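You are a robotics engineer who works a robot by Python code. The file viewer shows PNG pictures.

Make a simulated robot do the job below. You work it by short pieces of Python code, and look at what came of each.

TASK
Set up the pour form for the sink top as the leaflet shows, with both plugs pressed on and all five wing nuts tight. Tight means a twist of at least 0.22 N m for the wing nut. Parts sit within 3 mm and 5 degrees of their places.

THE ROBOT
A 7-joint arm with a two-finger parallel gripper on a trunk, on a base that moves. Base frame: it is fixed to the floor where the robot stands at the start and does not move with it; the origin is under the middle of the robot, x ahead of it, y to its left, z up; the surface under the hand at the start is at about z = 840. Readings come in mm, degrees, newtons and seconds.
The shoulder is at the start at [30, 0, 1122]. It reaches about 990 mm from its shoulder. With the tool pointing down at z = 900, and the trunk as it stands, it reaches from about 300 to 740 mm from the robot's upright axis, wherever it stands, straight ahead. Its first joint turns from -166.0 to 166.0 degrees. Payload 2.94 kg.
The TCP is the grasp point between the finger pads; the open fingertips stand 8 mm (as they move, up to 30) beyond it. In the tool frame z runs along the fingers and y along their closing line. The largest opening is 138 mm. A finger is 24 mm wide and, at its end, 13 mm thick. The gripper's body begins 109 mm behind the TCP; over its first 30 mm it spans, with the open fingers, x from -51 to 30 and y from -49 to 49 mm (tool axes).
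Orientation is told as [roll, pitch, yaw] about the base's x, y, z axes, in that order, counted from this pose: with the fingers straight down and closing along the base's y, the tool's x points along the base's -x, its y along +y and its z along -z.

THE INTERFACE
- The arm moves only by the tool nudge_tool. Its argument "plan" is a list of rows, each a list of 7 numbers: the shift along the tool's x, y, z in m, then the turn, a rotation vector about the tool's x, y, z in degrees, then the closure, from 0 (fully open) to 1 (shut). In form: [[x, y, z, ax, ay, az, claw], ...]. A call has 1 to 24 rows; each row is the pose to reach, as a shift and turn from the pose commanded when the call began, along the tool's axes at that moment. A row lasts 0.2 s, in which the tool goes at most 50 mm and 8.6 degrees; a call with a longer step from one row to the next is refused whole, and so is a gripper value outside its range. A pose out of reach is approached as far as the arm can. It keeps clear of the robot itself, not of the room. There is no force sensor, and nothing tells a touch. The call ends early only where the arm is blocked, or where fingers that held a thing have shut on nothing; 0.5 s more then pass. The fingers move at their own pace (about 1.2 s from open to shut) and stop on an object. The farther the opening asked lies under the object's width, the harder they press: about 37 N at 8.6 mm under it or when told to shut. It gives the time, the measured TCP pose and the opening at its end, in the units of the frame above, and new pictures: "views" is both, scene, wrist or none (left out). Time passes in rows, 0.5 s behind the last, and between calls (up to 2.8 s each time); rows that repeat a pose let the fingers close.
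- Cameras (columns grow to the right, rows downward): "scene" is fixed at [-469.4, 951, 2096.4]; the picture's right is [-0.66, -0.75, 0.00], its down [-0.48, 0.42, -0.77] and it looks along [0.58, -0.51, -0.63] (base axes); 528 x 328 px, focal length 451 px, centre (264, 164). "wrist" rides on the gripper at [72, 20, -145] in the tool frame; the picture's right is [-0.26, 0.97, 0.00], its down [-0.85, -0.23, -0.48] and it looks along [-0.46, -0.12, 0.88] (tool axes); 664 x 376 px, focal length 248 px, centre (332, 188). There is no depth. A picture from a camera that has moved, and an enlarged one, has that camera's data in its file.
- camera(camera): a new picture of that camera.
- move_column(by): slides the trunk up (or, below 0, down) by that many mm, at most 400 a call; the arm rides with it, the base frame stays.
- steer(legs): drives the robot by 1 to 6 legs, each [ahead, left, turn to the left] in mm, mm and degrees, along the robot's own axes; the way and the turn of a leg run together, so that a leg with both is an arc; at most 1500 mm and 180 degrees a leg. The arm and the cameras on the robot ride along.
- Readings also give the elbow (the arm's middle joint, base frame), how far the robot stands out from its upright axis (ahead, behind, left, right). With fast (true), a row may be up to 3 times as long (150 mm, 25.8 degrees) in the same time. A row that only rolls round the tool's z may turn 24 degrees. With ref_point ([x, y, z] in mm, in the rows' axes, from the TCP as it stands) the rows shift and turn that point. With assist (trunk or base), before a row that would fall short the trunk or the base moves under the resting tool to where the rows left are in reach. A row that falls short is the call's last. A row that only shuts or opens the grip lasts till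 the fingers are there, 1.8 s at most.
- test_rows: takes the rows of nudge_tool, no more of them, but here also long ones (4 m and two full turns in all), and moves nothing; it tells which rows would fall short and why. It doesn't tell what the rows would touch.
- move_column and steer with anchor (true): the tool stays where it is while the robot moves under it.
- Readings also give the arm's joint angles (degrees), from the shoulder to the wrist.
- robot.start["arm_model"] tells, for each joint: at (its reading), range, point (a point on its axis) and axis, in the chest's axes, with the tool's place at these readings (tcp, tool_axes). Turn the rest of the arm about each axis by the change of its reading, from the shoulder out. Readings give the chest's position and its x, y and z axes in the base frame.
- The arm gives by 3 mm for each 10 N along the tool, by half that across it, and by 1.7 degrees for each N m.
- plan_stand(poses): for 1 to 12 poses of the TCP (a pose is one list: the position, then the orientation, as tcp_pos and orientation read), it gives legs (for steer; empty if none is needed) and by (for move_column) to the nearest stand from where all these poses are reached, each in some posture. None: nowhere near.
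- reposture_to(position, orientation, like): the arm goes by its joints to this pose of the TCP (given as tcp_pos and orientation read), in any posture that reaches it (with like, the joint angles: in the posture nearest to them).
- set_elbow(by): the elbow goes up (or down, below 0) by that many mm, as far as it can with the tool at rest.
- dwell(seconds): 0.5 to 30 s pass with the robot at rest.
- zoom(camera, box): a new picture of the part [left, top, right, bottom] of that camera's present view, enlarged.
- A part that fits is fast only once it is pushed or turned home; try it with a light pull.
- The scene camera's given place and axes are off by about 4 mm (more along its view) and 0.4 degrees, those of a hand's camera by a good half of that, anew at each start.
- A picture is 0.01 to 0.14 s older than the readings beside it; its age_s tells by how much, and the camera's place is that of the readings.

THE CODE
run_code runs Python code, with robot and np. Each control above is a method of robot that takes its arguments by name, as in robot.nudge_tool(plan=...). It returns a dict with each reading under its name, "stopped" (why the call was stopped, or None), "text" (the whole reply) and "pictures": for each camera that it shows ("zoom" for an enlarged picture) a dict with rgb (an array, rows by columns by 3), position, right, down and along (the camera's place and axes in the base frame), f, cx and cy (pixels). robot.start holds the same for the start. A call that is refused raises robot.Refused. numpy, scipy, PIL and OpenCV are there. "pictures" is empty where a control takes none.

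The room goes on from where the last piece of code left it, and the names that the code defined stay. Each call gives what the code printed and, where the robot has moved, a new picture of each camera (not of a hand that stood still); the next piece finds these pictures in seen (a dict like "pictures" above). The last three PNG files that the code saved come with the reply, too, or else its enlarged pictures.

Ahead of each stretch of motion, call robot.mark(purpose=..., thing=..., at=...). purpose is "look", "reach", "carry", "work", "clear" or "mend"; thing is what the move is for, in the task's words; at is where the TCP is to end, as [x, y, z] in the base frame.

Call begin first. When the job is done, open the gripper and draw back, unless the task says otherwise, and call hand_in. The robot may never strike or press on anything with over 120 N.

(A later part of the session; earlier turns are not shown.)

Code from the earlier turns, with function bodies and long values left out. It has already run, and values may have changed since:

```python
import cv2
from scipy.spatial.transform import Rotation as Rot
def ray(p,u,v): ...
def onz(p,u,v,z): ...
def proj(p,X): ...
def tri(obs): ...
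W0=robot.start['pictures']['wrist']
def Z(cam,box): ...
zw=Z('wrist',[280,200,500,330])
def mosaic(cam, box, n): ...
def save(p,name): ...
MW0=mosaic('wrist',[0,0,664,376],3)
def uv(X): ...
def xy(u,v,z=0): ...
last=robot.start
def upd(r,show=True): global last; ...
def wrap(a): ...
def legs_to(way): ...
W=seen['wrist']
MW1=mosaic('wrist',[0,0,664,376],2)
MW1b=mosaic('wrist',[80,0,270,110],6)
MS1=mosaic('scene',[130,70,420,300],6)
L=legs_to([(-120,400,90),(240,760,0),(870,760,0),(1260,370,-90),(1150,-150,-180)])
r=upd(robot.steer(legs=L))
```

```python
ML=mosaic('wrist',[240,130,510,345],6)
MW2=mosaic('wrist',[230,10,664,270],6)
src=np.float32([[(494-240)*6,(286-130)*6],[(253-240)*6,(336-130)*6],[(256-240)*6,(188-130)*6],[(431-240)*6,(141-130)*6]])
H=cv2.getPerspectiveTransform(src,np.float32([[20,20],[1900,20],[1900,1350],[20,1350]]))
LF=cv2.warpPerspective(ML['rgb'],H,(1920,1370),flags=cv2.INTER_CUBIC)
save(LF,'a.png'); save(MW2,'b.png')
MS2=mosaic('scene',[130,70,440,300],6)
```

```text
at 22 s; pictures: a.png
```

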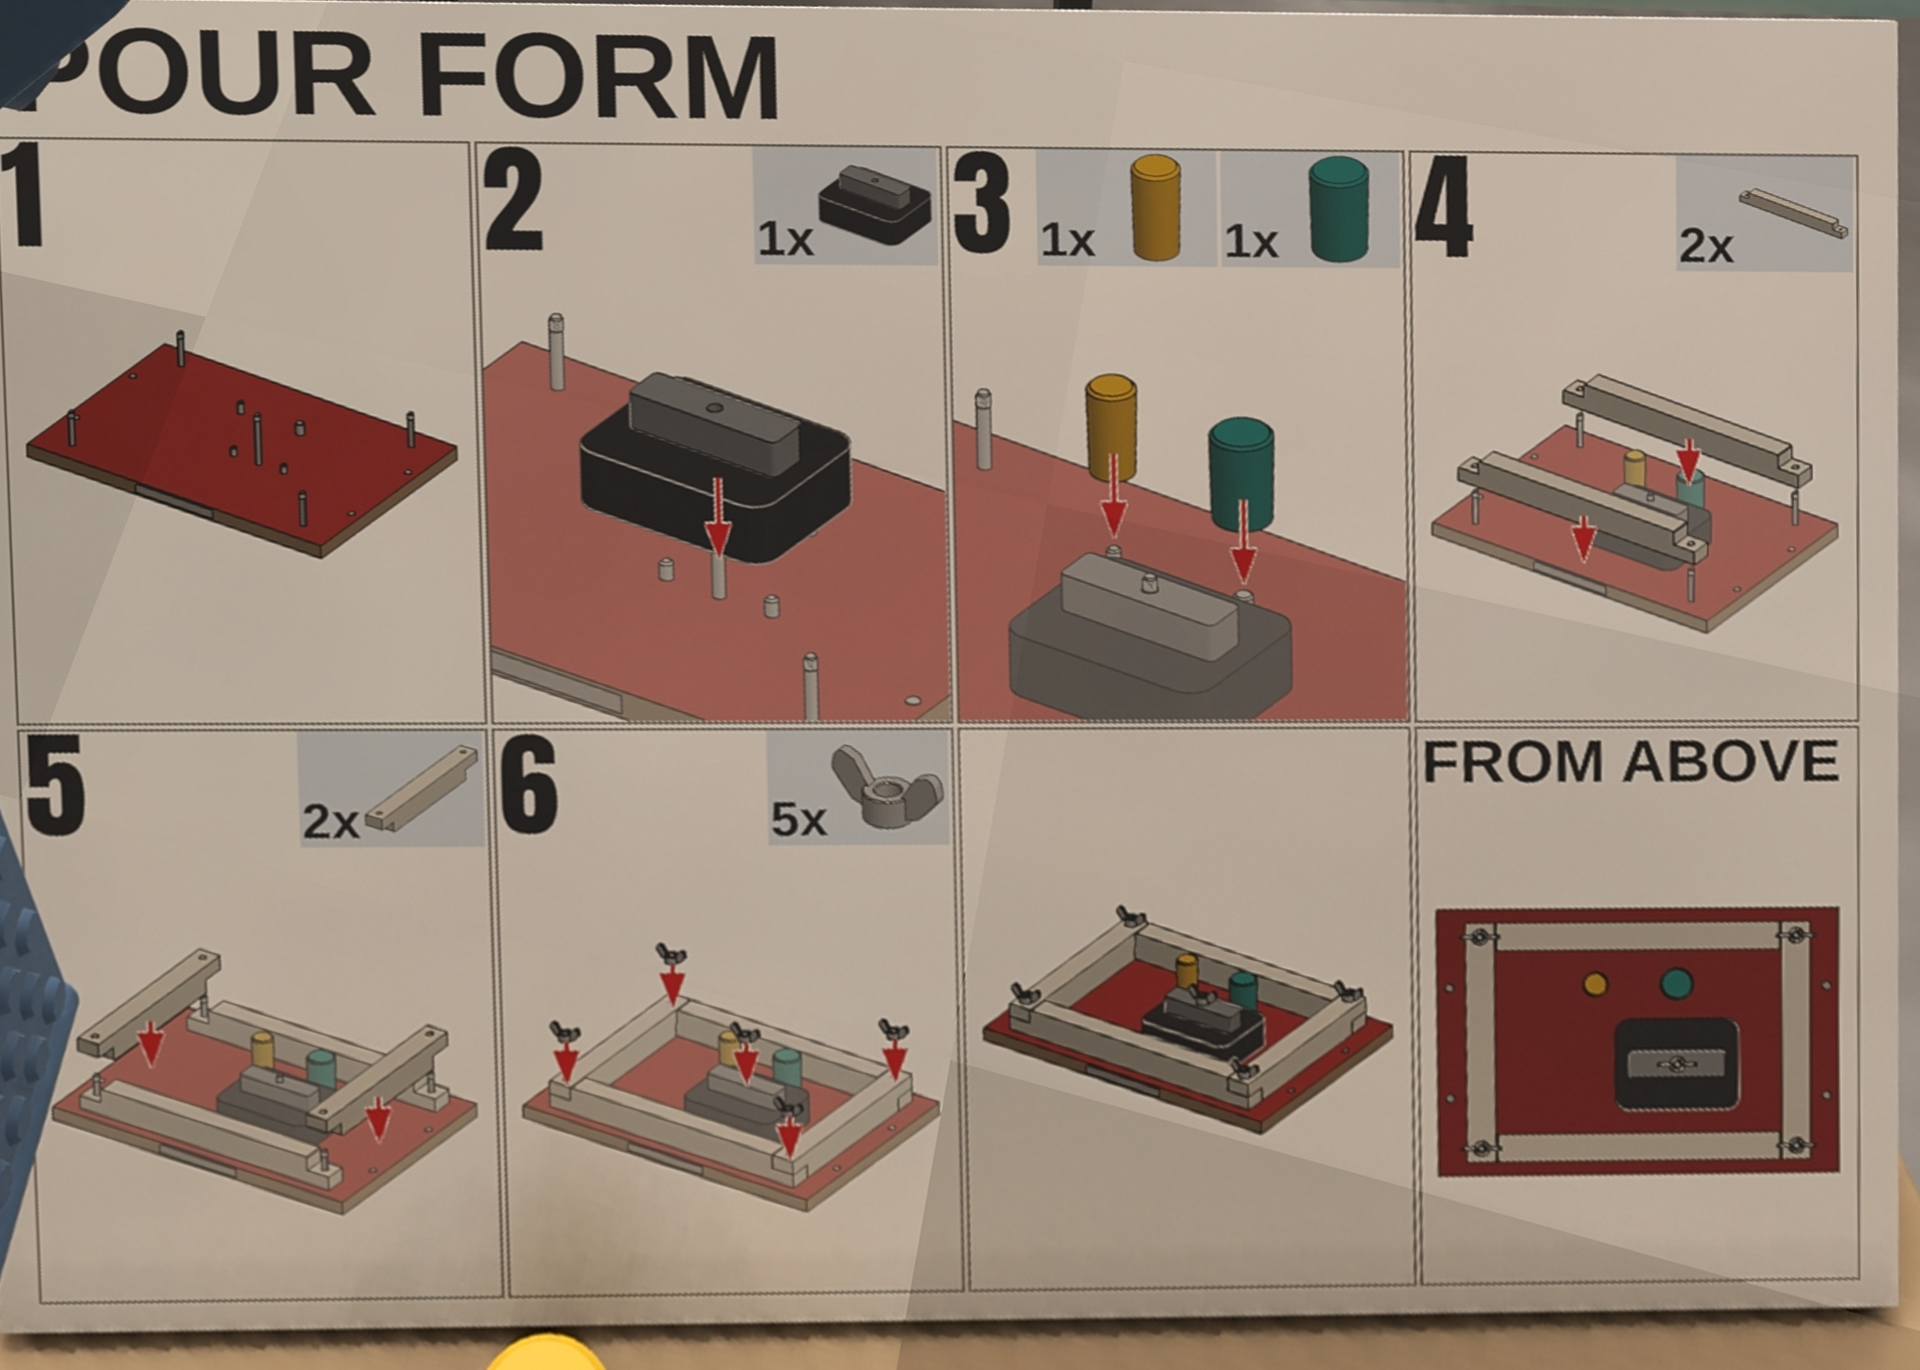

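View /workdir/runs/start0/b.png

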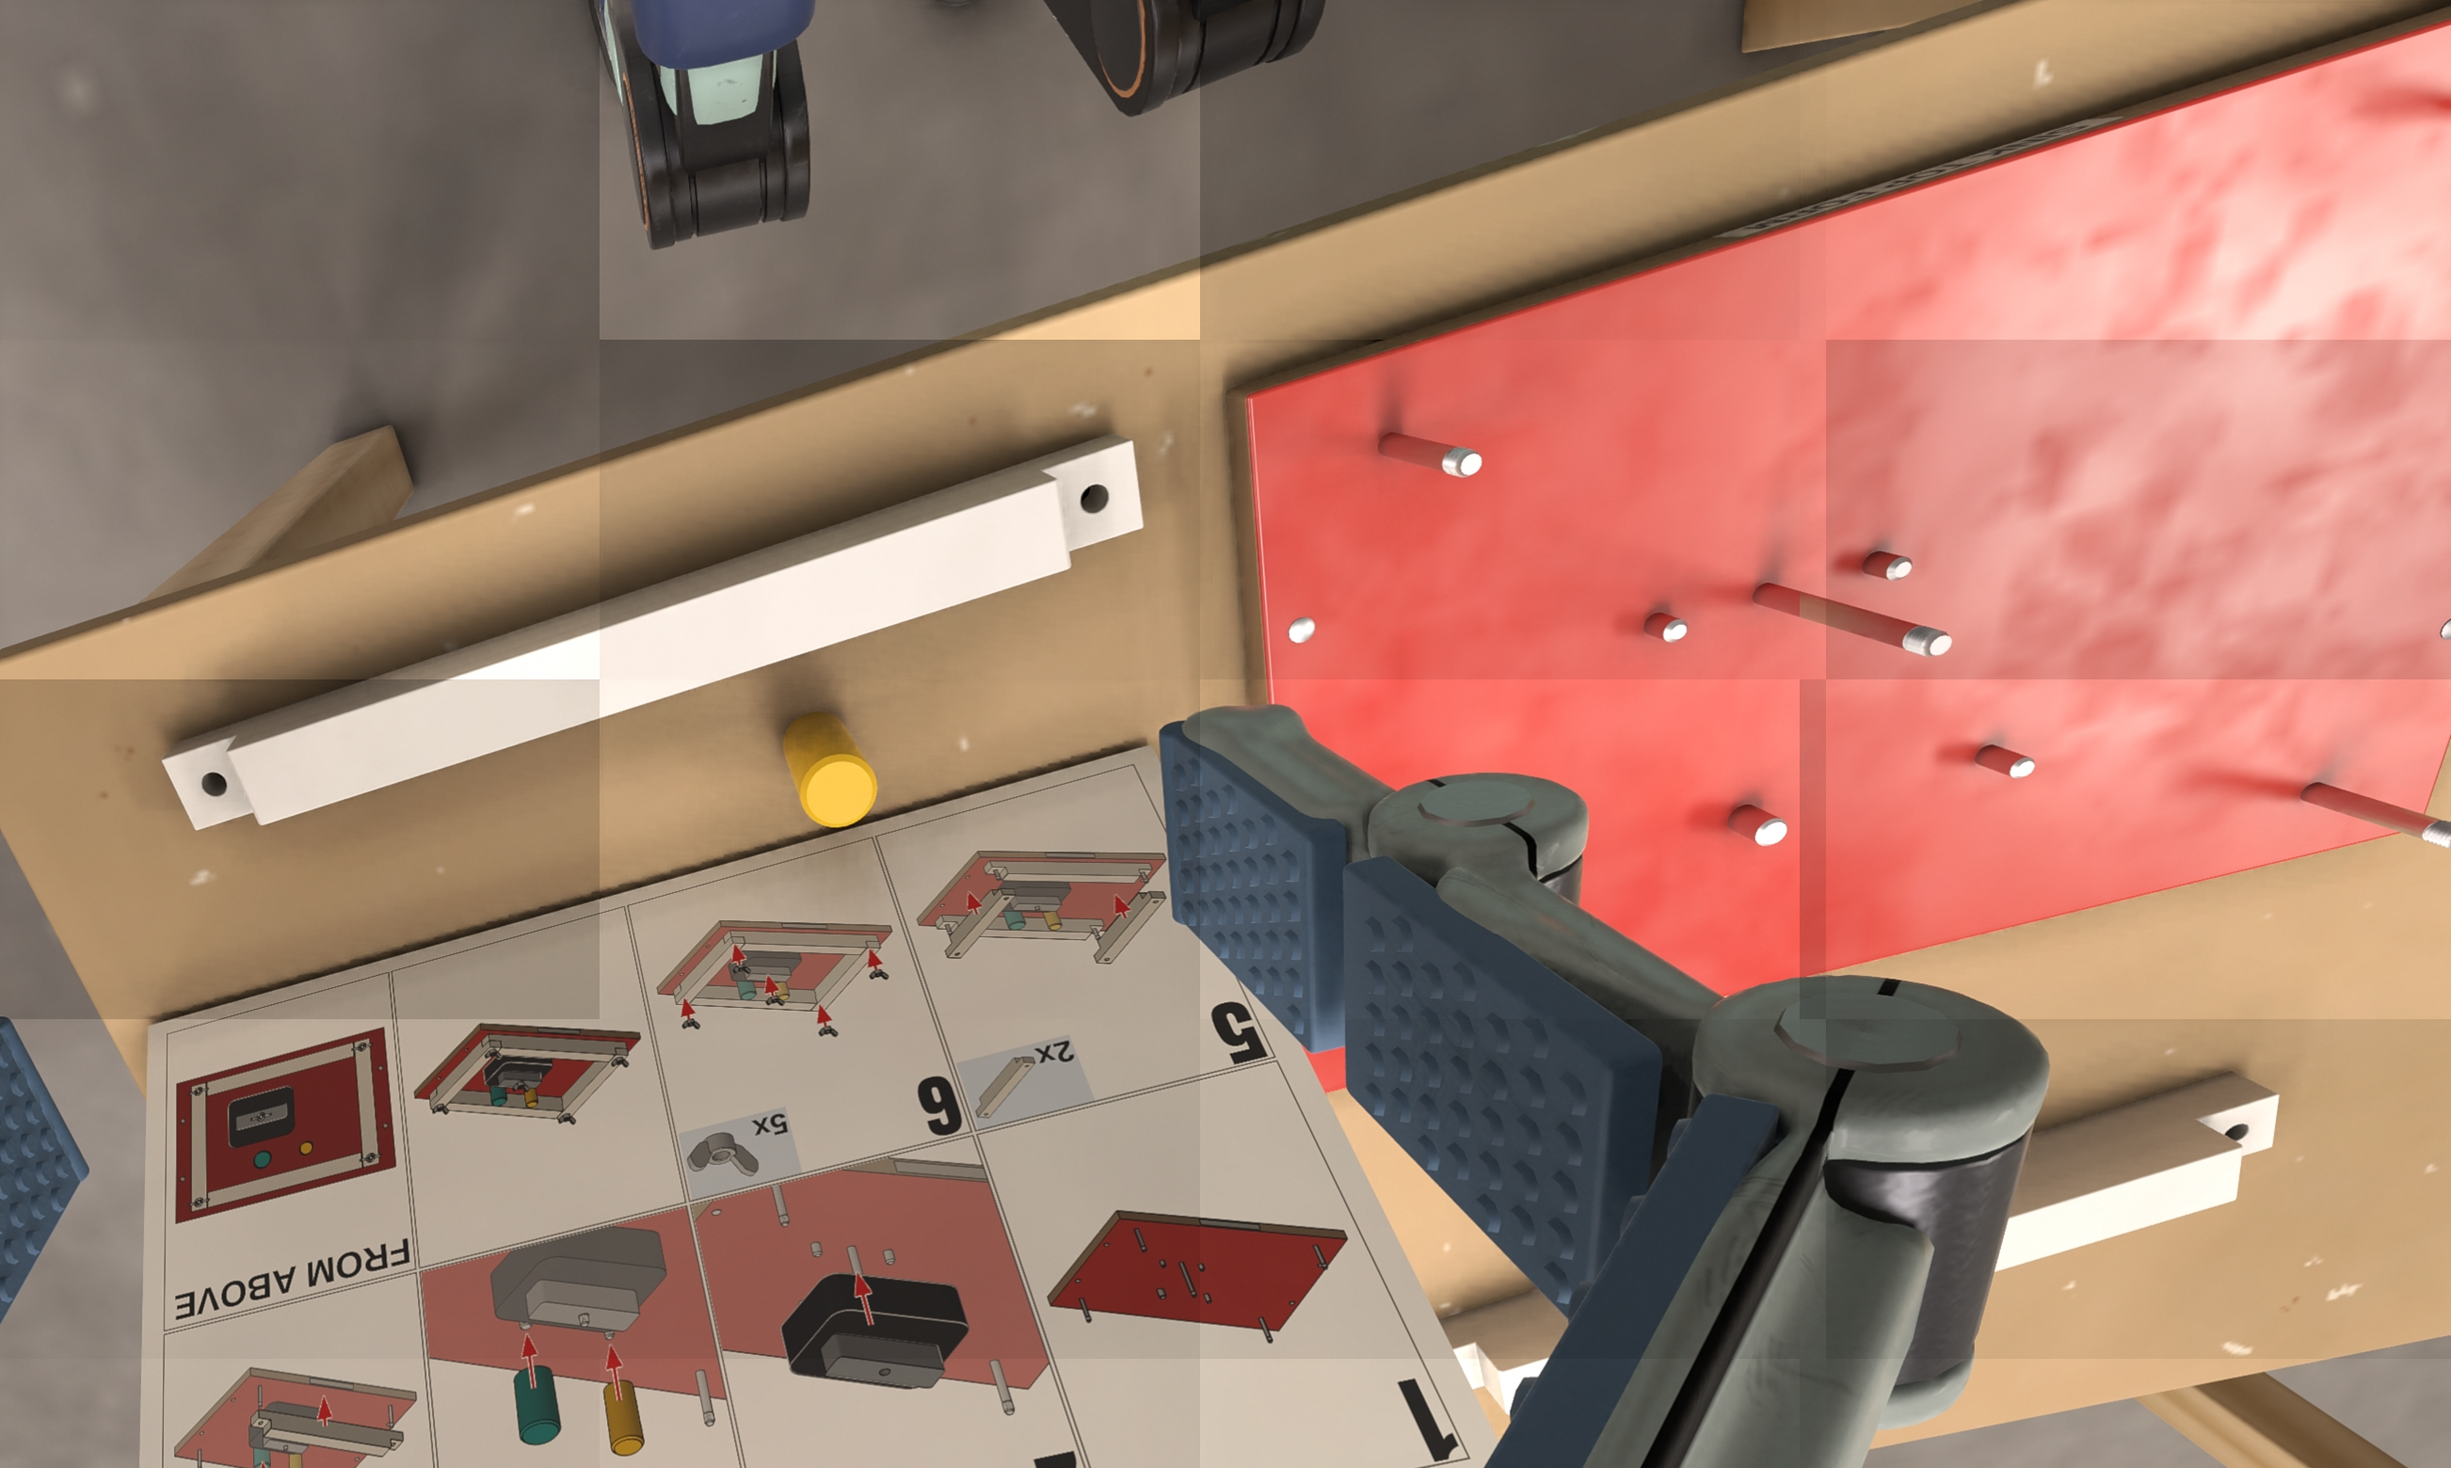

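```python
AM=robot.start['arm_model']
AP=np.array(AM['point']);AA=np.array(AM['axis']);AA/=np.linalg.norm(AA,axis=1)[:,None];AQ=np.array(AM['at']);AR=np.array(AM['range'])
R0=np.diag([-1.,1,-1])
def Rof(o): return Rot.from_euler('xyz',o,degrees=True).as_matrix()@R0
def oof(R): return Rot.from_matrix(R@R0).as_euler('xyz',degrees=True)
def fk(q,chest=None):
    R=np.eye(3);t=np.zeros(3);pts=[]
    for i in range(7):
        pts.append(R@AP[i]+t)
        Ri=Rot.from_rotvec(AA[i]*np.radians(q[i]-AQ[i])).as_matrix()
        t=R@(AP[i]-Ri@AP[i])+t;R=R@Ri
    P=R@np.array(AM['tcp'])+t;Rt=R@np.array(AM['tool_axes']).T
    if chest is None: chest=(np.array(last['chest position']),np.array(last['chest axes']).T)
    c,C=chest
    return C@P+c,C@Rt,np.array(pts)@C.T+c
P,R,pts=fk(last['joint angles']);print(P,oof(R),pts)
for r_,p in [(robot.start,W0),(last,MW2)]:
    R=Rof(r_['orientation']);
    with np.printoptions(precision=4): print(R.T@(p['position']-r_['tcp_pos']),R.T@p['right'],R.T@p['down'],R.T@p['along'])
r=robot.camera(camera='wrist');print(r.keys(),r['text'],r['pictures']['wrist']['position'],MW2['position'])
save(MS2,'a.png')
```

```text
[ 874.6  210.8 1219.3] [  -0.   -0. -174.] [[1113.1   -9.   980.6]
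 [1113.1   -9.  1120.6]
 [1140.8   -2.  1224.7]
 [1177.2   32.2 1474.1]
 [1081.6   93.6 1502.4]
 [ 874.5  210.6 1491.3]
 [ 874.5  210.6 1421.3]]
[  70.9   19.7 -144.7] [-0.2635  0.9647 -0.002 ] [-0.8478 -0.2325 -0.4766] [-0.4602 -0.1238  0.8791]
[  71.0372   21.5434 -143.6   ] [-0.2622  0.965   0.0002] [-0.8494 -0.2308 -0.4745] [-0.4579 -0.1245  0.8803]
dict_keys(['stopped', 'text', 'taken', 'pictures']) taken [ 947.2  196.8 1364.8] [ 947.2  196.8 1364.8]
at 22 s; pictures: a.png
```

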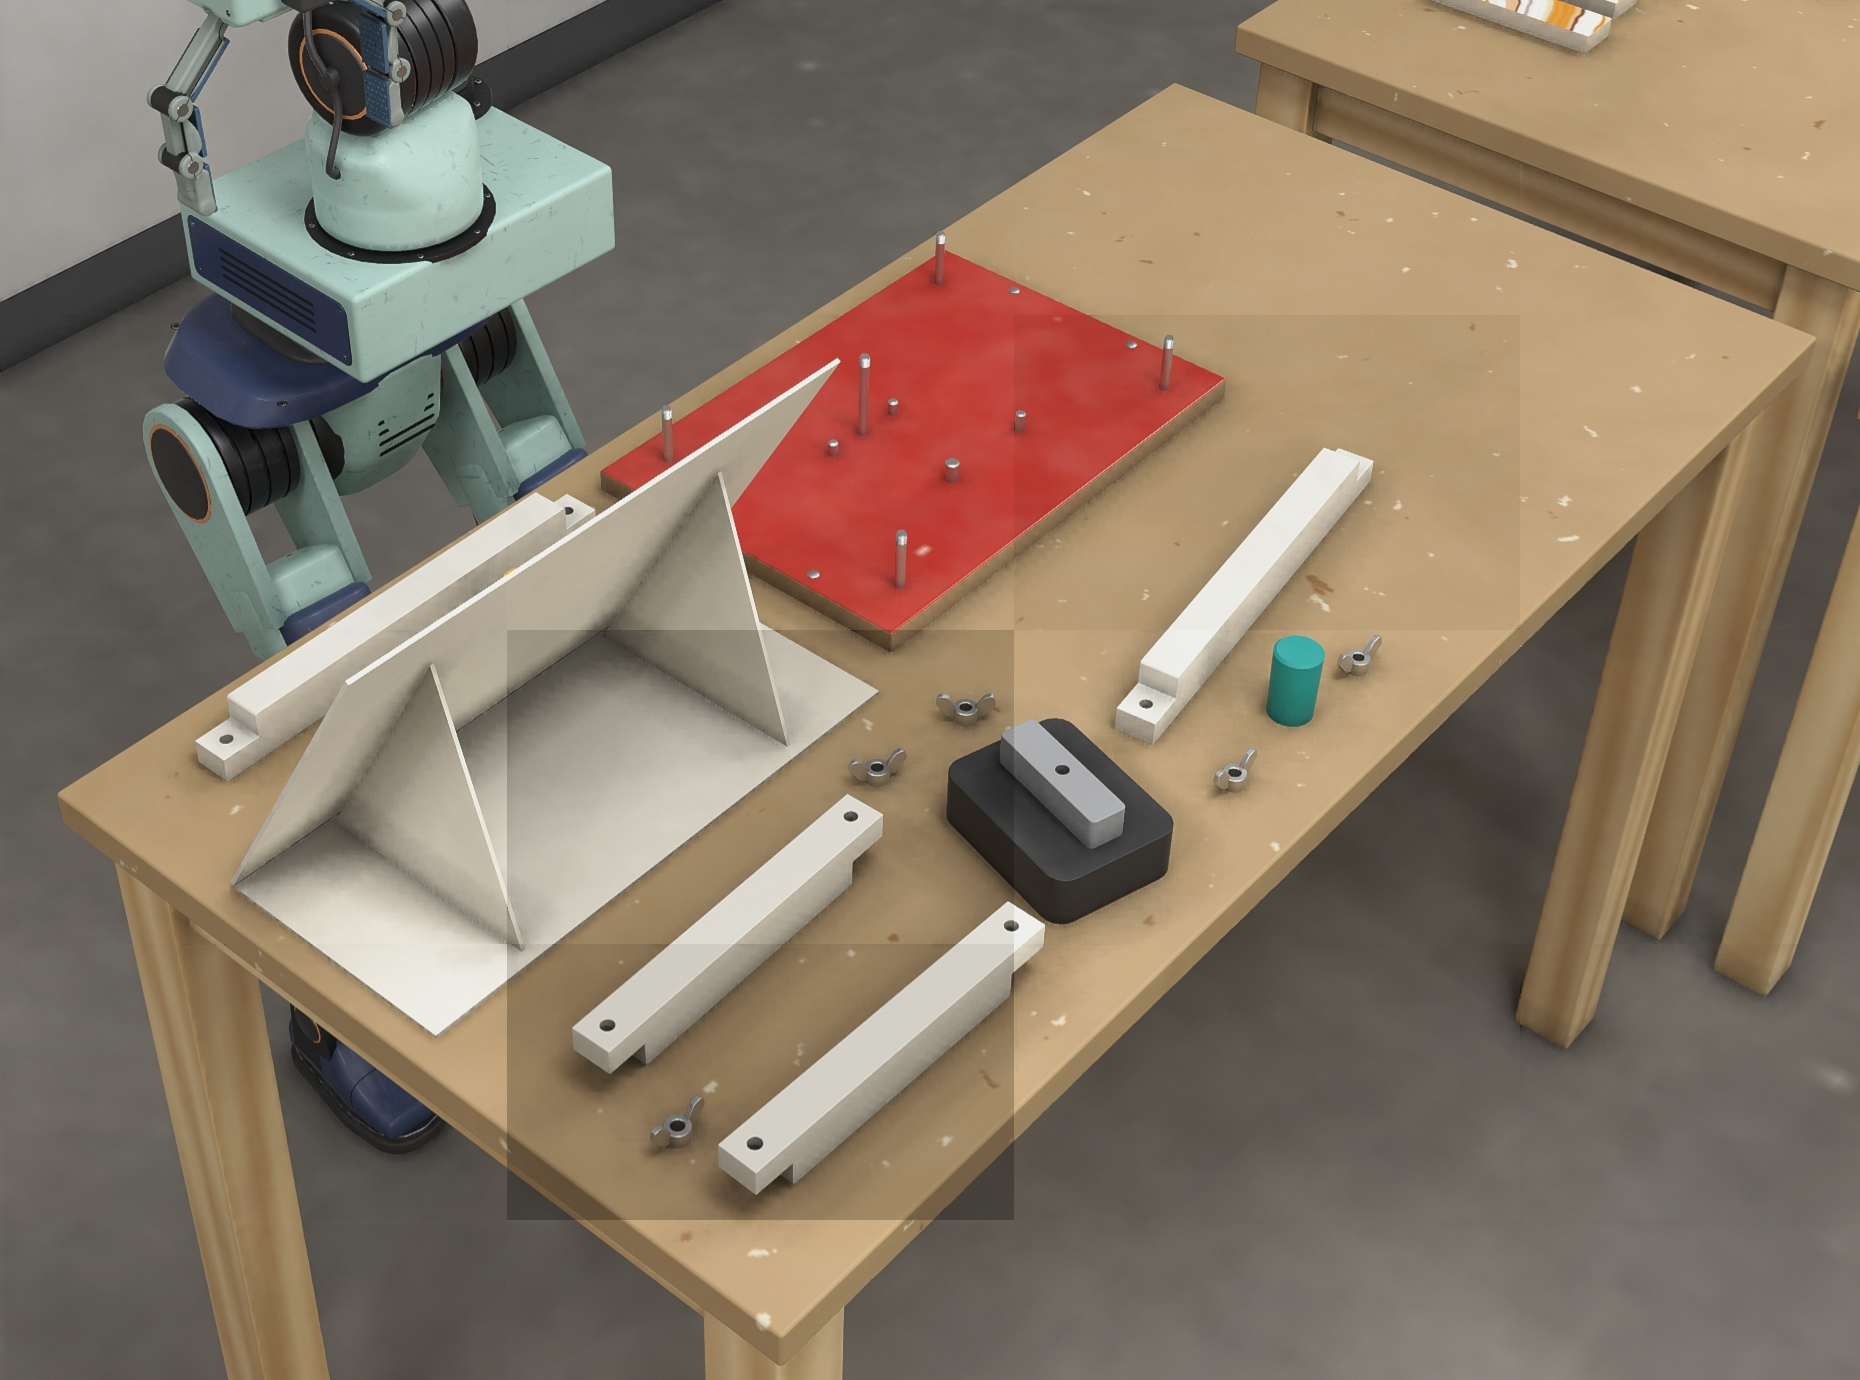

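```python
r=upd(robot.dwell(seconds=0.5))
R=Rof(r['orientation']);p=robot.camera(camera='wrist')['pictures']['wrist']
with np.printoptions(precision=4): print(p['position'],R.T@(p['position']-r['tcp_pos']),R.T@p['right'],R.T@p['down'],R.T@p['along'])
k=2604/2477
VIEWS={'S2':MS2,'W0':MW0,'W0z':zw,'W1':MW1b,'W2':MW2}
OBS={
'S2':{'sFL':(667,408),'sFR':(941,235),'sNR':(1169,338),'sNL':(902,533),'sC':(865,356),'pA':(833,442),'pB':(893,401),'pT':(952,462),'pY':(1021,413),
 'cNL':(891,632),'cNR':(1224,378),'cFL':(601,472),'rF1':(226,739),'rF2':(569,511),'rN1':(1146,704),'u1a':(607,1025),'u1b':(851,816),'u2a':(755,1143),'u2b':(1011,926),'core':(1062,770),'teal':(1298,652),
 'nA':(966,707),'nB':(877,767),'nC':(1236,772),'nD':(1359,657),'nE':(677,1126),'scNL':(813,574),'scFR':(1014,291)},
'W0':{'rF2':(1437,845),'rN1':(1200,491),'rN2':(836,677),'u1a':(1953,319),'u1b':(1564,463),'u2b':(1565,262),'core':(1407,413),'teal':(1071,467),'nA':(1326,556),'nC':(1178,383),'nD':(971,468),'nE':(1938,202)},
'W0z':{'sNL':(459,127),'sFL':(508.5,295),'sC':(364,294),'pA':(385,230),'pB':(314,250),'pT':(323.5,183),'pY':(237.5,209),'cNL':(483,49),'cNR':(49,188),'scNL':(487.5,124),'scFL':(511.5,211),'scFR':(144,313)},
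'W1':{'u1a':(330,500),'u2a':(712,401),'nE':(595,462)},
'W2':{n:(a*k,b*k) for n,(a,b) in {'sFL':(1486,468),'sC':(1961,650),'pA':(1692,637),'pB':(1919,574),'pT':(1790,841),'pY':(2044,775),'cFL':(1261,403),'rF1':(216,792),'rF2':(1106,503),'scFL':(1315,637),'yel':(847,799)}.items()}}
def crop(p,c,h,s):
    M=np.array([[s,0,(h-c[0])*s+0.5*s-0.5],[0,s,(h-c[1])*s+0.5*s-0.5]],float)
    return cv2.warpAffine(p['rgb'],M,(int(2*h*s),int(2*h*s)),flags=cv2.INTER_CUBIC)
def sheet(items,name,h=14,cols=10,px=168):
    T=[]
    for lab,p,c,*hh in items:
        h_=hh[0] if hh else h
        t=crop(p,c,h_,px/2/h_); t=cv2.resize(t,(px,px))
        m=px//2
        cv2.line(t,(m-6,m),(m+6,m),(0,255,0),1);cv2.line(t,(m,m-6),(m,m+6),(0,255,0),1)
        cv2.putText(t,lab,(2,14),0,0.5,(0,0,255),1);T.append(t)
    while len(T)%cols:T.append(np.zeros_like(T[0]))
    save(np.vstack([np.hstack(T[i:i+cols]) for i in range(0,len(T),cols)]),name)
sheet([(v+' '+n,VIEWS[v],c,28 if v in('W1','W2') or n=='teal' else 14) for v in OBS for n,c in OBS[v].items()],'a.png')
```

```text
t 22.5 tcp [874.3, 210.7, 1221.2] [0.0, 0.0, -174.0] w 138.0 q [-8.2, -15.4, -45.2, 103.7, -10.9, 87.3, -35.5] base [1145.8, -6.4, -173.9] trunk [-342.0, 112.0] STOP: None
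[ 947.2  196.7 1364.8] [  71.0372   21.5434 -143.6   ] [-0.2623  0.965   0.0002] [-0.8494 -0.231  -0.4745] [-0.4579 -0.1246  0.8802]
at 23 s; pictures: scene, wrist, a.png
```

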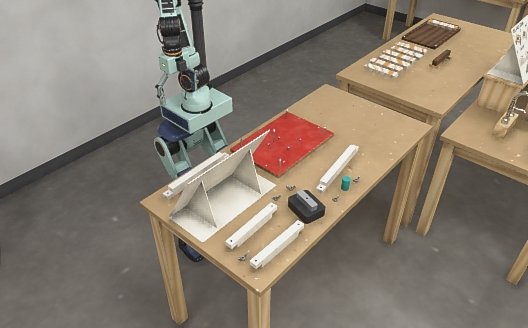

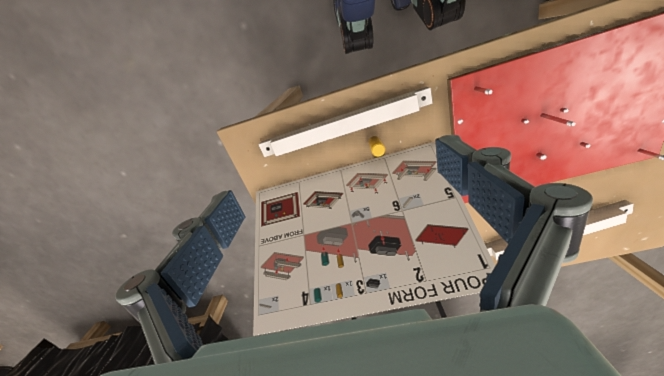

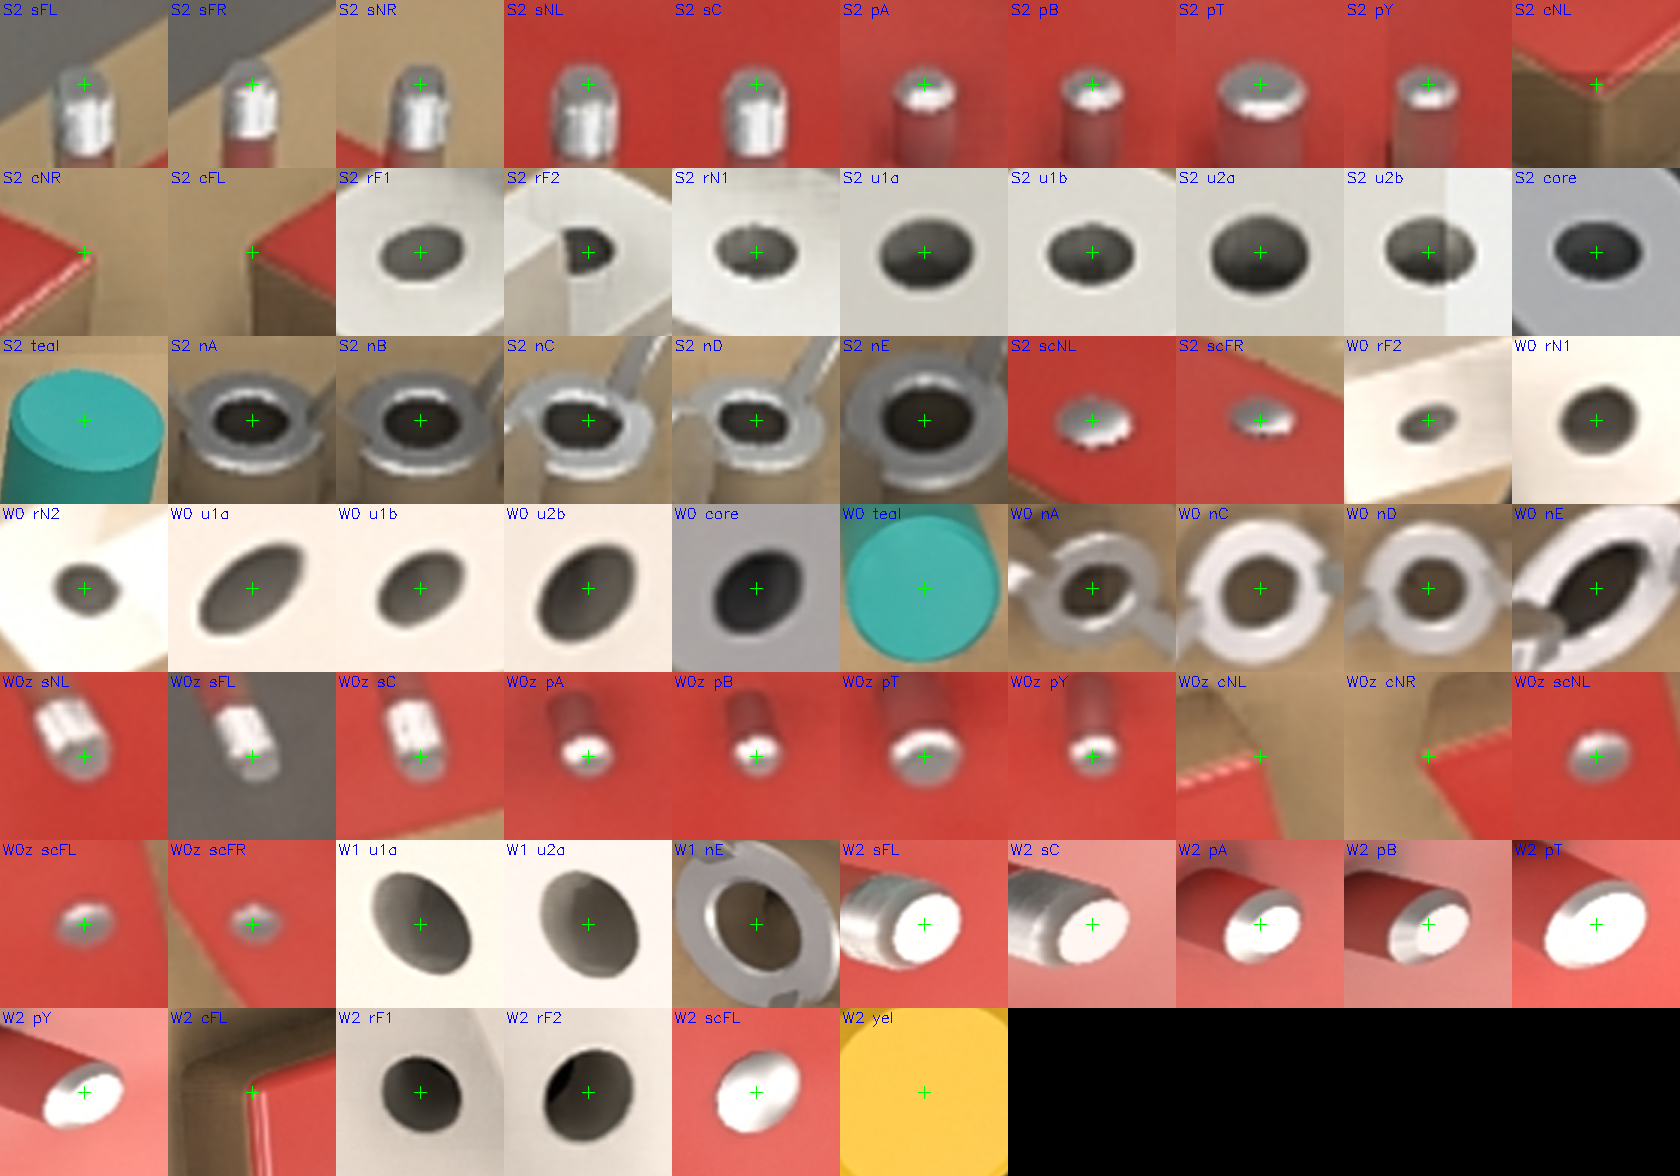

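```python
from scipy.optimize import least_squares
def adj(v,n,dx,dy): OBS[v][n]=(OBS[v][n][0]+dx,OBS[v][n][1]+dy)
for n,d in {'sFL':(-.4,-.4),'sFR':(-.5,-1.7),'sNR':(0,-.7),'sNL':(-.3,-.4),'sC':(0,-.3),'pA':(0,0),'pB':(0,0),'pT':(.3,0),'pY':(-.2,-.3),'cNL':(0,2),'cNR':(1.5,.7),'cFL':(-.5,.3),'rF1':(.4,.3),'u1a':(.5,.3),'u1b':(-.2,.5),'u2a':(0,.5),'u2b':(.3,0),'core':(.4,-.3),'teal':(.7,-1),'nC':(-.8,.3),'nD':(-.4,.3),'nE':(.5,0)}.items(): adj('S2',n,*d)
for n,d in {'sFL':(1,1.3),'sC':(.4,.8),'pA':(.6,.8),'pB':(.4,.6),'pT':(.3,1),'pY':(.4,.4),'cNL':(.3,0),'cNR':(-1,-.3)}.items(): adj('W0z',n,*d)
for n,d in {'sFL':(.7,1.2),'sC':(.7,2),'pA':(2.5,1.5),'pB':(3.3,1.3),'pT':(1.5,1.5),'pY':(2,1.5),'rF1':(.5,.7),'rF2':(.3,1)}.items(): adj('W2',n,*d)
for n,d in {'rF2':(0,.4),'rN1':(.4,0),'rN2':(.3,.2),'u2b':(-.4,.7),'core':(.3,.6),'nA':(.3,0),'nC':(0,.6),'nD':(.4,.3)}.items(): adj('W0',n,*d)
def camR(p):
    M=np.stack([p['right'],p['down'],p['along']],1);u_,_,vt=np.linalg.svd(M);return u_@vt
def corr(p,e):
    R=camR(p);q=dict(p);R2=R@Rot.from_rotvec(np.radians(e[3:6])).as_matrix()
    q.update(position=p['position']+R@e[:3],right=R2[:,0],down=R2[:,1],along=R2[:,2]);return q
EQZ=[['sFL','sFR','sNR','sNL'],['cNL','cNR','cFL'],['rF1','rF2','rN1','rN2'],['u1a','u1b','u2a','u2b'],['nA','nB','nC','nD','nE'],['pA','pB'],['pT','pY'],['teal','yel'],['scNL','scFR','scFL']]
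PT={}
def bundle(show=True,sp=0.5,sr=0.1):
    global ES,EW,EV
    names=sorted({n for v in OBS for n in OBS[v]})
    grp=sorted({v.rstrip('z') for v in OBS if v[0]=='W'})
    X0=[]
    for n in names:
        o=[(VIEWS[v],*OBS[v][n]) for v in OBS if n in OBS[v]]
        X0.append(PT[n] if n in PT else (tri(o)[0] if len(o)>1 else onz(*o[0],860)))
    x0=np.r_[np.zeros(12+6*len(grp)),np.ravel(X0)]
    def res(x,rep=False):
        X=dict(zip(names,x[12+6*len(grp):].reshape(-1,3)));out=[x[:6]/[4,4,8,.4,.4,.4],x[6:12]/[2.5,2.5,4,.25,.25,.25]]
        out.append((x[12:12+6*len(grp)].reshape(-1,6)/[sp,sp,sp,sr,sr,sr]).ravel())
        for v in OBS:
            if v[0]=='S': e=x[:6]
            else: i=grp.index(v.rstrip('z'));e=x[6:12]+x[12+6*i:18+6*i]
            q=corr(VIEWS[v],e);Xs=np.array([X[n] for n in OBS[v]]);d=proj(q,Xs)-np.array(list(OBS[v].values()))
            sg=np.hypot(0.4,0.1*q['f']/((Xs-q['position'])@q['along']))[:,None]
            out.append((d/sg).ravel())
            if rep: print(v,'rms',np.sqrt(((d/sg)**2).mean()).round(2),{n:a.round(1) for n,a,s in zip(OBS[v],d,sg) if np.abs(a/s).max()>2.5})
        for g in EQZ:
            z=np.array([X[n][2] for n in g if n in X]);out.append((z-z.mean())/0.1)
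        return np.concatenate(out)
    s=least_squares(res,x0,loss='soft_l1',f_scale=2);x=s.x
    sd=np.sqrt(np.diag(np.linalg.pinv(s.jac.T@s.jac)))
    ES,EW=x[:6],x[6:12];EV={g:x[12+6*i:18+6*i] for i,g in enumerate(grp)}
    PT.update(dict(zip(names,x[12+6*len(grp):].reshape(-1,3))))
    res(x,True)
    with np.printoptions(precision=2): print('ES',ES,sd[:6],'\nEW',EW,sd[6:12]);[print(g,EV[g]) for g in EV]
    if show:
        for n in names: print(n,PT[n],uv(PT[n]))
bundle()
SC=corr(MS2,ES)
for a,b in [('sFL','sFR'),('sNL','sNR'),('sFL','sNL'),('sFR','sNR'),('rF1','rF2'),('rN1','rN2'),('u1a','u1b'),('u2a','u2b'),('pA','pB')]:
    d=PT[a]-PT[b];print(a,b,np.linalg.norm(d).round(2),np.degrees(np.arctan2(d[1],d[0])).round(2))
print([uv(onz(SC,*a,840)) for a in [(58,795),(1175,84),(1815,339),(781,1338)]])
```

```text
S2 rms 0.7 {'rF2': array([-1.5,  0.1])}
W0 rms 0.44 {}
W0z rms 0.6 {}
W1 rms 0.32 {}
W2 rms 0.28 {}
ES [-1.86 -1.66 -2.44  0.33  0.15 -0.26] [2.28 2.7  2.82 0.06 0.07 0.06] 
EW [-1.1  -1.68 -0.35 -0.03 -0.04 -0.06] [0.74 1.59 2.71 0.1  0.09 0.09]
W0 [-0.   -0.04  0.02  0.03 -0.09 -0.11]
W1 [-0.01 -0.07  0.04  0.   -0.    0.05]
W2 [-0.03  0.05 -0.07 -0.04  0.08  0.04]
cFL [869.9 -15.6 859.3] [ 860.2 -130.5  859.3]
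cNL [585.7 -54.5 859.3] [ 573.4 -131.5  859.3]
cNR [ 642.8 -468.9  859.3] [ 575.2 -549.8  859.3]
core [375.8 -10.2 904.8] [371.1 -59.8 904.8]
nA [500.8 -47.3 851.7] [ 490.1 -113.1  851.7]
nB [496.4  39.6 851.6] [497.2 -26.4 851.6]
nC [ 335.7 -138.9  851.7] [ 314.4 -182.1  851.7]
nD [ 358.4 -294.1  851.6] [ 316.3 -338.9  851.6]
nE [346.3 332.9 851.6] [387.3 284.2 851.6]
pA [ 771.2 -163.5  871.7] [ 742.8 -264.   871.7]
pB [ 781.1 -235.2  871.7] [ 743.2 -336.4  871.7]
pT [ 688.9 -211.4  875.8] [ 654.9 -300.7  875.8]
pY [ 700.9 -295.7  875.8] [ 655.6 -385.8  875.8]
rF1 [795.2 360.3 860.7] [835.9 251.9 860.7]
rF2 [846.1  34.4 860.7] [843.3 -77.8 860.7]
rN1 [ 415.8 -136.1  860.7] [ 394.1 -189.9  860.7]
rN2 [ 504.9 -454.4  860.7] [ 440.3 -517.2  860.7]
sC [ 776.  -199.7  932.9] [ 742.8 -300.6  932.9]
sFL [847.9 -63.5 908.8] [ 832.  -175.1  908.8]
sFR [ 893.4 -390.   908.8] [ 834.  -504.7  908.8]
sNL [620.2 -94.9 908.8] [ 602.2 -176.1  908.8]
sNR [ 665.7 -421.1  908.8] [ 604.2 -505.5  908.8]
scFL [789.  -39.2 860.4] [ 776.9 -143.2  860.4]
scFR [ 843.6 -429.7  860.4] [ 779.4 -537.5  860.4]
scNL [670.9 -55.9 860.4] [ 657.6 -144.1  860.4]
teal [ 359.3 -223.5  895.9] [ 326.6 -269.1  895.9]
u1a [413.2 331.7 880.7] [453.4 274.1 880.7]
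u1b [450.7 104.8 880.7] [460.6  44.3 880.7]
u2a [288.9 322.2 880.7] [328.9 281.2 880.7]
u2b [314.5  93.9 880.7] [324.1  51.4 880.7]
yel [768.8 133.4 895.9] [779.7  30.5 895.9]
sFL sFR 329.64 97.94
sNL sNR 329.39 97.95
sFL sNL 229.84 7.86
sFR sNR 229.78 7.8
rF1 rF2 329.87 98.88
rN1 rN2 330.5 105.64
u1a u1b 229.97 99.39
u2a u2b 229.78 96.4
pA pB 72.39 97.92
[array([896.7, 349.2, 840. ]), array([ 903.7, -947.9,  840. ]), array([ 257.5, -948.4,  840. ]), array([250.7, 346.7, 840. ])]
at 23 s; pictures: none, as the robot has not moved
```

```python
TH=7.9
th=np.radians(TH);U=np.array([np.cos(th),np.sin(th),0]);V=np.array([-np.sin(th),np.cos(th),0])
def legs_to(way):
    x,y,h=last['robot x, y, heading'];L=[]
    for u,v,hh in way:
        P=xy(u,v);hh=hh+TH
        d=np.array([P[0]-x,P[1]-y]);t=wrap(hh-h)
        a=np.radians(h+t/2);s=np.sinc(np.radians(t/2)/np.pi)
        L.append([float((d[0]*np.cos(a)+d[1]*np.sin(a))/s),float((-d[0]*np.sin(a)+d[1]*np.cos(a))/s),float(t)])
        x,y,h=P[0],P[1],hh
    return L
W2c=corr(MW2,EW+EV['W2']);W0c=corr(MW0,EW+EV['W0']);W1c=corr(MW1b,EW+EV['W1'])
print('edge',[uv(onz(W2c,a*k,b*k,840.7)) for a,b in [(0,668),(1213,270),(2050,2)]])
print('base',uv(np.r_[last['robot x, y, heading'][:2],0]),uv(np.array(last['chest position'])))
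C=np.array(last['chest axes']).T;c=np.array(last['chest position'])
for z in [915,922,930]:print(z,[C.T@(onz(SC,*a,z)-c) for a in [(355,298),(611,166)]])
for z in [830,840,850]:print(z,[C.T@(onz(SC,*a,z)-c) for a in [(365,381),(614,245)]])
print('leaf top',[uv(onz(SC,*a,1117)) for a in [(347,682),(838,359)]],uv(tri([(SC,838,359),(W0c,1600,919)])[0]))
Wf=corr(seen['wrist'],EW+EV['W2']);print(uv(tri([(SC,347,682),(Wf,253,336)])[0]),tri([(SC,347,682),(Wf,253,336)])[1])
print('leaf bottom',[uv(onz(W2c,a*k,b*k,842)) for a,b in [(151,1037),(1160,755)]])
def ortho(p,c,z,half,s=6,ang=0):
    # top view: right=+v (rotated by ang), down=+u
    hw,hh=half if hasattr(half,'__len__') else (half,half)
    a=(np.arange(int(2*hw*s))+.5)/s-hw;b=(np.arange(int(2*hh*s))+.5)/s-hh
    A,B=np.meshgrid(a,b);t=np.radians(TH+ang)
    X=np.stack([c[0]+B*np.cos(t)-A*np.sin(t),c[1]+B*np.sin(t)+A*np.cos(t),np.full_like(A,z)],-1)
    m=(proj(p,X)-.5).astype(np.float32)
    return cv2.remap(p['rgb'],m[...,0],m[...,1],cv2.INTER_CUBIC)
def grid(im,s,step=10):
    im=im.copy();h,w=im.shape[:2];o=im.copy()
    for i in range(-40,41):
        col=(0,255,0) if i==0 else (0,120,255)
        cv2.line(o,(int(w/2+i*step*s),0),(int(w/2+i*step*s),h),col,1);cv2.line(o,(0,int(h/2+i*step*s)),(w,int(h/2+i*step*s)),col,1)
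    return cv2.addWeighted(im,.6,o,.4,0)
save(np.hstack([grid(ortho(p,PT['core'],z,80,4),4) for p,z in [(SC,904.8),(SC,880.7),(W0c,904.8)]]),'a.png')
save(np.vstack([np.hstack([grid(ortho(p,PT[n],z,30,8),8,5) for p,n,z in [(W1c,'nE',851.6),(W1c,'nE',864),(W0c,'nC',851.6),(W0c,'nC',864)]]),
 np.hstack([grid(ortho(p,PT[n],z,30,8),8,5) for p,n,z in [(W1c,'u2a',880.7),(W2c,'sFL',908.8),(W2c,'yel',895.9),(W0c,'teal',895.9)]])]),'b.png')
G0=mosaic('wrist',[100,110,620,376],4);save(G0,'c.png')
```

```text
edge [array([900.1, 311.7, 840.7]), array([ 901.1, -130.6,  840.7]), array([ 899.9, -379.7,  840.7])]
base [1134.  -163.8    0. ] [1131.2 -163.  1120.6]
915 [array([  20.3,  -44.1, -205.6]), array([  20.3,  236.6, -205.6])]
922 [array([  29.1,  -50.4, -198.6]), array([  29.1,  228.6, -198.6])]
930 [array([  39.1,  -57.7, -190.6]), array([  39.1,  219.4, -190.6])]
830 [array([  14.7,  -39.8, -290.6]), array([  12.9,  242.7, -290.6])]
840 [array([  26.5,  -48.4, -280.6]), array([  24.6,  232. , -280.6])]
850 [array([  38.2,  -56.9, -270.6]), array([  36.4,  221.2, -270.6])]
leaf top [array([ 581.8,  331.6, 1117. ]), array([ 582.2,  -83. , 1117. ])] [ 588.6  -90.8 1109.2]
[ 592.5  324.2 1105.8] [0.46, 0.46]
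leaf bottom [array([740.9, 325.2, 842. ]), array([740.5, -95.9, 842. ])]
at 23 s; pictures: a.png, b.png
```

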